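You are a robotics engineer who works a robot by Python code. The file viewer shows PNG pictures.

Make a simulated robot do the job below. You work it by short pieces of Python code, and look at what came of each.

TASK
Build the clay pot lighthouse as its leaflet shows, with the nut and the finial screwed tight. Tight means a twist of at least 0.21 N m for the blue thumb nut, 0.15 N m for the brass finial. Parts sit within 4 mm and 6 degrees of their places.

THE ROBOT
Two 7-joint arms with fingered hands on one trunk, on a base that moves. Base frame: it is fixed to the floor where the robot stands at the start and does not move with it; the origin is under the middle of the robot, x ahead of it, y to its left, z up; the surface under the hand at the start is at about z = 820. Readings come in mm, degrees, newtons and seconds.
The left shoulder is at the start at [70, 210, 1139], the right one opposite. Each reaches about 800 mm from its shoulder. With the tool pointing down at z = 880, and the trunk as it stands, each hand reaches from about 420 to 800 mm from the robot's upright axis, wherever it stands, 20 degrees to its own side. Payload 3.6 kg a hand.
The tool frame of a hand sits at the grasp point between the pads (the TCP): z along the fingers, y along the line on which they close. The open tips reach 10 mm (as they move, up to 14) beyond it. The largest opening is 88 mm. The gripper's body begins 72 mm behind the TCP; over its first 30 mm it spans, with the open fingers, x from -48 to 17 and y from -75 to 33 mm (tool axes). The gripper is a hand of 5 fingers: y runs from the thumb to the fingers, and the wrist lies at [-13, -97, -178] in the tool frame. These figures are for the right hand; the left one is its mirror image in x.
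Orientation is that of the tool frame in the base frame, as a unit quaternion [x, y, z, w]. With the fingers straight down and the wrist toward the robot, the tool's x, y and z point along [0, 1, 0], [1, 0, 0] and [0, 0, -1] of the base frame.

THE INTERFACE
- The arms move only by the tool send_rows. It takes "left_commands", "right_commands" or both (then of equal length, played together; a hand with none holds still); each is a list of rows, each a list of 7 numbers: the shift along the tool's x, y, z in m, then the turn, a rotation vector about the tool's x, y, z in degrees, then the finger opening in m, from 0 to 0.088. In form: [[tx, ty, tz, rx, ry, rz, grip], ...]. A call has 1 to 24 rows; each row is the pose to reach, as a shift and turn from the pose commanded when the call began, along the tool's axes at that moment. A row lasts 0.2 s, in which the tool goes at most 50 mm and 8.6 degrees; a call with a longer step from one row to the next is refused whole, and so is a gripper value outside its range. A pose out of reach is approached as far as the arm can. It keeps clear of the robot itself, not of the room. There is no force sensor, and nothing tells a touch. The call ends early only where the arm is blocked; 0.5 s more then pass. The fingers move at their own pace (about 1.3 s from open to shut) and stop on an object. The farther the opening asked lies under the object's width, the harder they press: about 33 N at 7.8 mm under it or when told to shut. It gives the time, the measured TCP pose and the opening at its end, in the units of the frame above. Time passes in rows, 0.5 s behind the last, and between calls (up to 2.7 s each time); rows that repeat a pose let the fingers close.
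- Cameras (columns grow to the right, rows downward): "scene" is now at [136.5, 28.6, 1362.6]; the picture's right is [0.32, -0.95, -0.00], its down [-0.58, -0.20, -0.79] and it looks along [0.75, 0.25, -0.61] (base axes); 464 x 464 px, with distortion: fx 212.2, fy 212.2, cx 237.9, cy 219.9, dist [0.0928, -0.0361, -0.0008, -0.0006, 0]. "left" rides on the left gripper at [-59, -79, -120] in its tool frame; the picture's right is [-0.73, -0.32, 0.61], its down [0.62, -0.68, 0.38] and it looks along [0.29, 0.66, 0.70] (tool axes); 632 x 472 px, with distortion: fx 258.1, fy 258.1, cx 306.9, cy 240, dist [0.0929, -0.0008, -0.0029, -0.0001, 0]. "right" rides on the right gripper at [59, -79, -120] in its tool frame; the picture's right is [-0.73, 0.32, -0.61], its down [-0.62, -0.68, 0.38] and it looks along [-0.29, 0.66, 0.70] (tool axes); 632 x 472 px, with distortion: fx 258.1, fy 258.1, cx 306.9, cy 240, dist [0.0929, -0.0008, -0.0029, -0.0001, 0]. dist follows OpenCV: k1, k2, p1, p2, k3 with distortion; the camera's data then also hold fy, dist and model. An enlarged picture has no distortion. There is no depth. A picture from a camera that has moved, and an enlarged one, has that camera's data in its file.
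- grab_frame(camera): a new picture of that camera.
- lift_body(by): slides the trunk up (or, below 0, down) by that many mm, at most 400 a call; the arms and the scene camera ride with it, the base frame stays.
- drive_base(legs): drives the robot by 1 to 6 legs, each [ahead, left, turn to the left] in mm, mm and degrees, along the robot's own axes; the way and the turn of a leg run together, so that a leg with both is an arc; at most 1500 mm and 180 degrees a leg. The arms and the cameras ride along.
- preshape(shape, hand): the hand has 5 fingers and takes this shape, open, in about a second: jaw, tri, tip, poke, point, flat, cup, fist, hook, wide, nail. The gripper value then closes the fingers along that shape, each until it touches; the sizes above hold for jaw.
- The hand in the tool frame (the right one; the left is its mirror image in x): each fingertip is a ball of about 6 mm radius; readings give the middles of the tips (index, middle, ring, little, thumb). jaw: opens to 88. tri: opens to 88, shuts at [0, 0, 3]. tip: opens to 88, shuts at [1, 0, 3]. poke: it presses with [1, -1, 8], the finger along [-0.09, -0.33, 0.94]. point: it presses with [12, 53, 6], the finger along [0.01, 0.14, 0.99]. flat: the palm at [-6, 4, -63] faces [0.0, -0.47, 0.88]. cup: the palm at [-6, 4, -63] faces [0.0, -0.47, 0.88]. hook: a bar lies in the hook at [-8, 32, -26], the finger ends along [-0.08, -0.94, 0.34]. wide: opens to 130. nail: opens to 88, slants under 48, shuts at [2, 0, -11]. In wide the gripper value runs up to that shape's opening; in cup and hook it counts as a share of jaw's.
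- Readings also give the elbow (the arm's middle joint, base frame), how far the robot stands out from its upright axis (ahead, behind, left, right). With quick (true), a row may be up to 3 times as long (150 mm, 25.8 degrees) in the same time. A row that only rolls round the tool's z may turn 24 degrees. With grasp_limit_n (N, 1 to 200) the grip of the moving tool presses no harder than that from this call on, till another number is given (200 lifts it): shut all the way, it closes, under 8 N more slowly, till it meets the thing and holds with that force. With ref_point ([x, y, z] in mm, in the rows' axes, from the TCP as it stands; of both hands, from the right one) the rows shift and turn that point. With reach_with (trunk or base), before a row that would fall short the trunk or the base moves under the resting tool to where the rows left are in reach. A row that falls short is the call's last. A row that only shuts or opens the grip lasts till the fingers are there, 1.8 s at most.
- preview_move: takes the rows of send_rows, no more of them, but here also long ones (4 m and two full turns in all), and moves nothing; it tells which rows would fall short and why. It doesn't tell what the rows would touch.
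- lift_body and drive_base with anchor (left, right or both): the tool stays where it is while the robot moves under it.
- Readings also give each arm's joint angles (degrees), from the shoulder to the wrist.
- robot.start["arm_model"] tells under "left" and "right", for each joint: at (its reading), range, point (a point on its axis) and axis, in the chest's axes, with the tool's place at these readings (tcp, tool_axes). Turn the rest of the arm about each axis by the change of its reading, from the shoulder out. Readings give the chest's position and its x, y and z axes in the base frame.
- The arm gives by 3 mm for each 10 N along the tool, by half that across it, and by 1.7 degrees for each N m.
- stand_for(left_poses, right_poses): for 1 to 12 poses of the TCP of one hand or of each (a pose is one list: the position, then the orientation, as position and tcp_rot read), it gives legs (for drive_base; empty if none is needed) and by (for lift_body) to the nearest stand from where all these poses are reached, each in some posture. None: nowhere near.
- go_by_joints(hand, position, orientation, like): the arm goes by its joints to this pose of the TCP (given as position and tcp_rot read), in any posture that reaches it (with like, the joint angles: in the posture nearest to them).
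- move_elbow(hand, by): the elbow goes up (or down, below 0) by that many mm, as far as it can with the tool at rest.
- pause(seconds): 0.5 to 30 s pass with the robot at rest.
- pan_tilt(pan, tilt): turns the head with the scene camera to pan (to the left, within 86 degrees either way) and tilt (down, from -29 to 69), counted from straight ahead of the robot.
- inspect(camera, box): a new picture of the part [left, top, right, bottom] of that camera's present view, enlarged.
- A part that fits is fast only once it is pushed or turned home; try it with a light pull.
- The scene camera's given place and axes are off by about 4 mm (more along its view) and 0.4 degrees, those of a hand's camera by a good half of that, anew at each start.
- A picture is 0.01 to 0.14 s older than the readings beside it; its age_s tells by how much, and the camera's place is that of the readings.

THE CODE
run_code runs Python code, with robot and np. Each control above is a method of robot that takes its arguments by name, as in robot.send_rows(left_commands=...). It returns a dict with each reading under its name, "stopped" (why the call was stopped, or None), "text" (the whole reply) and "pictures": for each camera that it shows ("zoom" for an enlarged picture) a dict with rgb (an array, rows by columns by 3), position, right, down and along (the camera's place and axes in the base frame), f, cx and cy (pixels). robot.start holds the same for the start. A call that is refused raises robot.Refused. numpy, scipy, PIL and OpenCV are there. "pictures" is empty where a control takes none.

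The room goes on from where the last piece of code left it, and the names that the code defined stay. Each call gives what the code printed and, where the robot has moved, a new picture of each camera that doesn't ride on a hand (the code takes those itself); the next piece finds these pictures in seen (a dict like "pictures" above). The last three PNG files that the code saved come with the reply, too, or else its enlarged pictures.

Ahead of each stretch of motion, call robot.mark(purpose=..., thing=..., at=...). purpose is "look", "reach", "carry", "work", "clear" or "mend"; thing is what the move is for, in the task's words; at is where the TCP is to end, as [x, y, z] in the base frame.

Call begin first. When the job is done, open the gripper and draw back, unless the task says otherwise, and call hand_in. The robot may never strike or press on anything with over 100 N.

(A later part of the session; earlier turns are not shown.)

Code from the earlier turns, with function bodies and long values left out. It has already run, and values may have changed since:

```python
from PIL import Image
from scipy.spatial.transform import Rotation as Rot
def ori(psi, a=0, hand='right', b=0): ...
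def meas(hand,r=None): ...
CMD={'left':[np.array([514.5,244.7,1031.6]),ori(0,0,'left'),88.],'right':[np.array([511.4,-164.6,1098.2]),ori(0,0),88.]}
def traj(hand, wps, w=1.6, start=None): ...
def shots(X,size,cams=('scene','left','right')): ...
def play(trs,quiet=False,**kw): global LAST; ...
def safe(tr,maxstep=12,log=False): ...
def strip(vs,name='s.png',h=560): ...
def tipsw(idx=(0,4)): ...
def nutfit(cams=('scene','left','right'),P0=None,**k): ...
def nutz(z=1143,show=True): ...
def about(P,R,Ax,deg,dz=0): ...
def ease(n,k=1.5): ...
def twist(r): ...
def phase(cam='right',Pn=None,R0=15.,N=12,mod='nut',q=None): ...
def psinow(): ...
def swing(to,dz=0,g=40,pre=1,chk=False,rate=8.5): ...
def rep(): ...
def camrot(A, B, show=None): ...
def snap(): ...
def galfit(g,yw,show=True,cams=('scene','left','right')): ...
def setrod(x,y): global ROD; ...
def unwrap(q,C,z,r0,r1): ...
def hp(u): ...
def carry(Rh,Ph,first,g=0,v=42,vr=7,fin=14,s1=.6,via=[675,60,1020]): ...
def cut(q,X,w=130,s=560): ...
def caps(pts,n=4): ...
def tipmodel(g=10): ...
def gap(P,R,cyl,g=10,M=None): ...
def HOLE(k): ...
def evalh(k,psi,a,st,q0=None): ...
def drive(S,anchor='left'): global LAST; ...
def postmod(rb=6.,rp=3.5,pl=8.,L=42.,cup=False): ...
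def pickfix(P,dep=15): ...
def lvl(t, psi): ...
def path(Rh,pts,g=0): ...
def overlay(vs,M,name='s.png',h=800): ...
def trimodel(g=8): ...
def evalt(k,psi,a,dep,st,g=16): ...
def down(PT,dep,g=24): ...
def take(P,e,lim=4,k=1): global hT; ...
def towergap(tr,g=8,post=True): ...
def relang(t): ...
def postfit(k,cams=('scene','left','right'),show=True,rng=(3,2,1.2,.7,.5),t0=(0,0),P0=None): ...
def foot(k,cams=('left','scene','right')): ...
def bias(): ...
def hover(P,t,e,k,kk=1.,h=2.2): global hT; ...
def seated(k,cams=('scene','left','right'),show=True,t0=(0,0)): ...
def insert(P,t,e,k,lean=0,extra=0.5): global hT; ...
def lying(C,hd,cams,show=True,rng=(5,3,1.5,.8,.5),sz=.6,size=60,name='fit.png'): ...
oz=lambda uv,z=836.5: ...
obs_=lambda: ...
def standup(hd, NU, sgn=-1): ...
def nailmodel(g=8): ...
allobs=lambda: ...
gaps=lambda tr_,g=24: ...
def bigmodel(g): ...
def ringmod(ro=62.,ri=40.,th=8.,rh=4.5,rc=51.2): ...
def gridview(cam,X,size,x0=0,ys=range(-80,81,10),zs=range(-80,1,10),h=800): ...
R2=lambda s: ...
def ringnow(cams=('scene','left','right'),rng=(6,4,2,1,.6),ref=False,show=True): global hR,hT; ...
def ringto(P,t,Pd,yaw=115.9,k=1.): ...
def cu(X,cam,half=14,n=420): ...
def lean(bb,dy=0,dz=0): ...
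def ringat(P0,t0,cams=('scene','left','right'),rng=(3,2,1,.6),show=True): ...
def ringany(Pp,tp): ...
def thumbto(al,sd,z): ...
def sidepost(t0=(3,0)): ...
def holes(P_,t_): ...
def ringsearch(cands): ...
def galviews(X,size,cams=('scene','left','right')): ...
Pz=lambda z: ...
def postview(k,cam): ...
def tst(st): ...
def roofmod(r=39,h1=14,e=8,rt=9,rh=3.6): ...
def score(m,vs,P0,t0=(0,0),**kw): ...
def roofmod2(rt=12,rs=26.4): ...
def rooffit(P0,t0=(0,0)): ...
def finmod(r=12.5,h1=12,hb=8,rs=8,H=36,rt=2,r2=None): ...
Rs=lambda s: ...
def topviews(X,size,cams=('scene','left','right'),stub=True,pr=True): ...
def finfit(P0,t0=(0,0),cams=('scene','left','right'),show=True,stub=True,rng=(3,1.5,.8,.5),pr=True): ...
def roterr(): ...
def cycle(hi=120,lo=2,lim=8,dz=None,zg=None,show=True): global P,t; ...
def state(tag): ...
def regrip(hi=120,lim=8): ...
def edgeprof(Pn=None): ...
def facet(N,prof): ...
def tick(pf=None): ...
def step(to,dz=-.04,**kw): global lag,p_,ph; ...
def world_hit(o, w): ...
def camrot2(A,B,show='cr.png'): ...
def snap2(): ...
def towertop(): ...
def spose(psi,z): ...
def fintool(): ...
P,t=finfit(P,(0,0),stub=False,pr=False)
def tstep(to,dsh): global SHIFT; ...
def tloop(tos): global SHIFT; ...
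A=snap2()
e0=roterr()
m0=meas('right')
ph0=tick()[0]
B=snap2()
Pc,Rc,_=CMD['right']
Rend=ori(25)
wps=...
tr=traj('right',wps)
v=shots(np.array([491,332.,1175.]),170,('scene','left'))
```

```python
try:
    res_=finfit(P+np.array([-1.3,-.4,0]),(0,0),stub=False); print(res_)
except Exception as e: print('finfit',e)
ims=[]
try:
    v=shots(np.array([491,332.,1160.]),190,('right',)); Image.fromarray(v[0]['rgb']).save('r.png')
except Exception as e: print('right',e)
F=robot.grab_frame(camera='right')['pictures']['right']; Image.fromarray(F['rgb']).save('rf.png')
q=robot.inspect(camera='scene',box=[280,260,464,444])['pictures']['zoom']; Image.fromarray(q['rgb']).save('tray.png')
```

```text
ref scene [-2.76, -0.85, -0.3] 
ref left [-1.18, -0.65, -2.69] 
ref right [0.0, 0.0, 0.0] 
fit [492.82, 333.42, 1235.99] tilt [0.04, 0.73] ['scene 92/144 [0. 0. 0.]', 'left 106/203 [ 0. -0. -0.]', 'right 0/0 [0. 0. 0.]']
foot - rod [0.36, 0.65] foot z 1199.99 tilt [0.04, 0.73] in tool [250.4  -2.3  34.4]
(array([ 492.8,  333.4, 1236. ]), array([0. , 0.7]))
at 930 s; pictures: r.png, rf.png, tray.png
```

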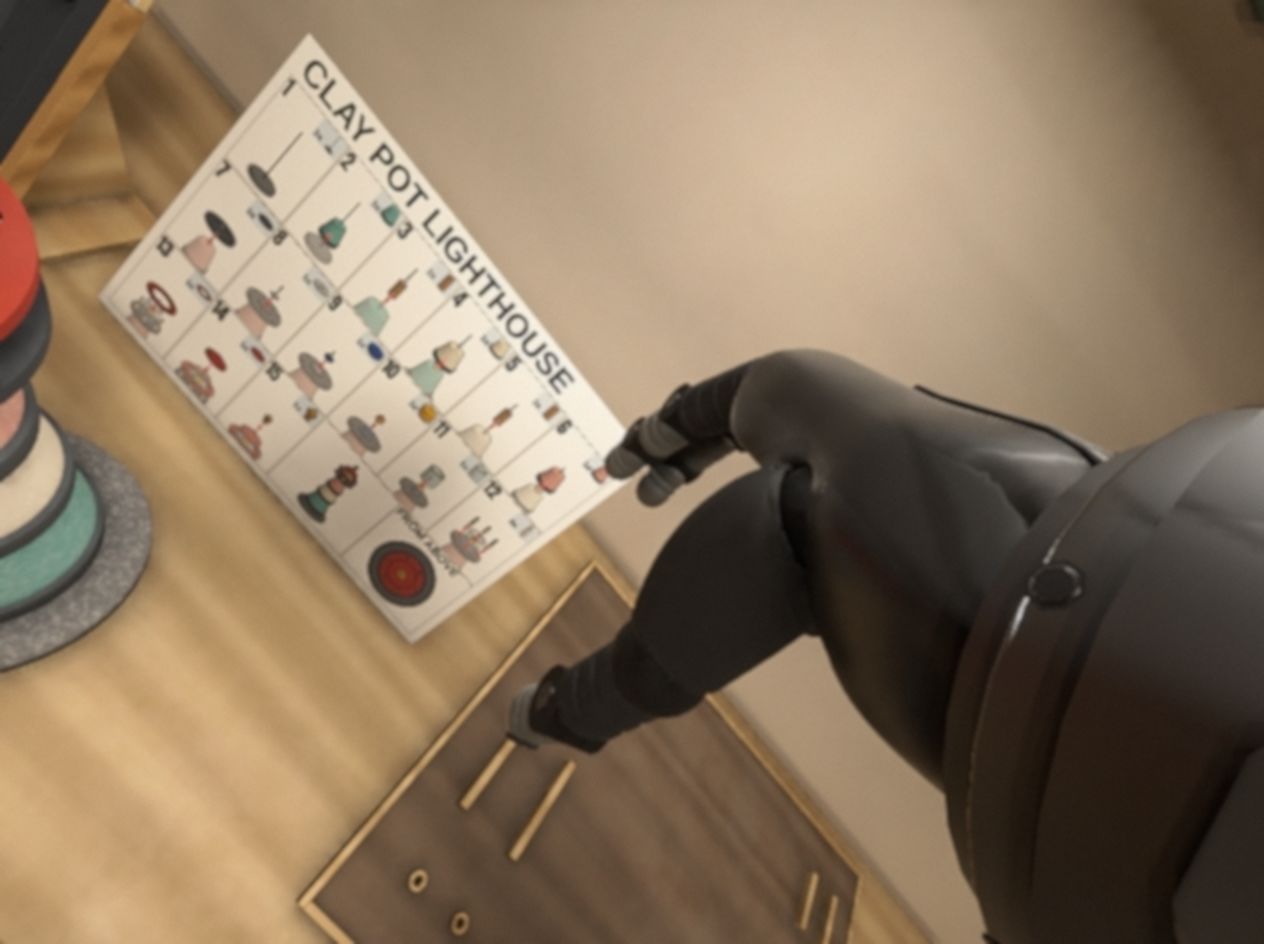

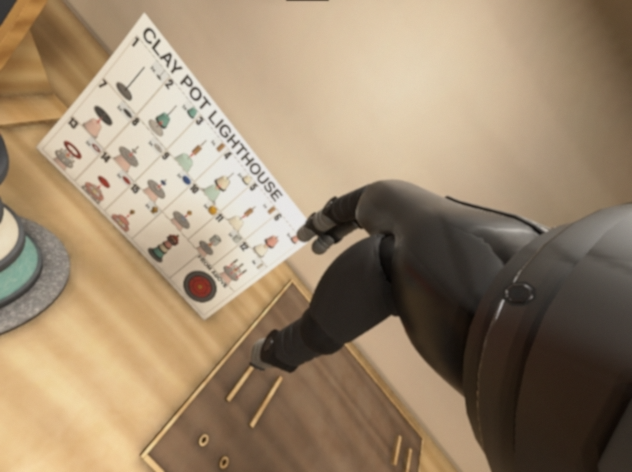

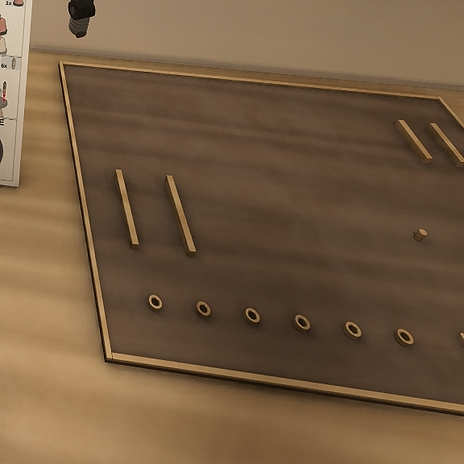

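Request:
hand_in()

```text
Handed in.
```

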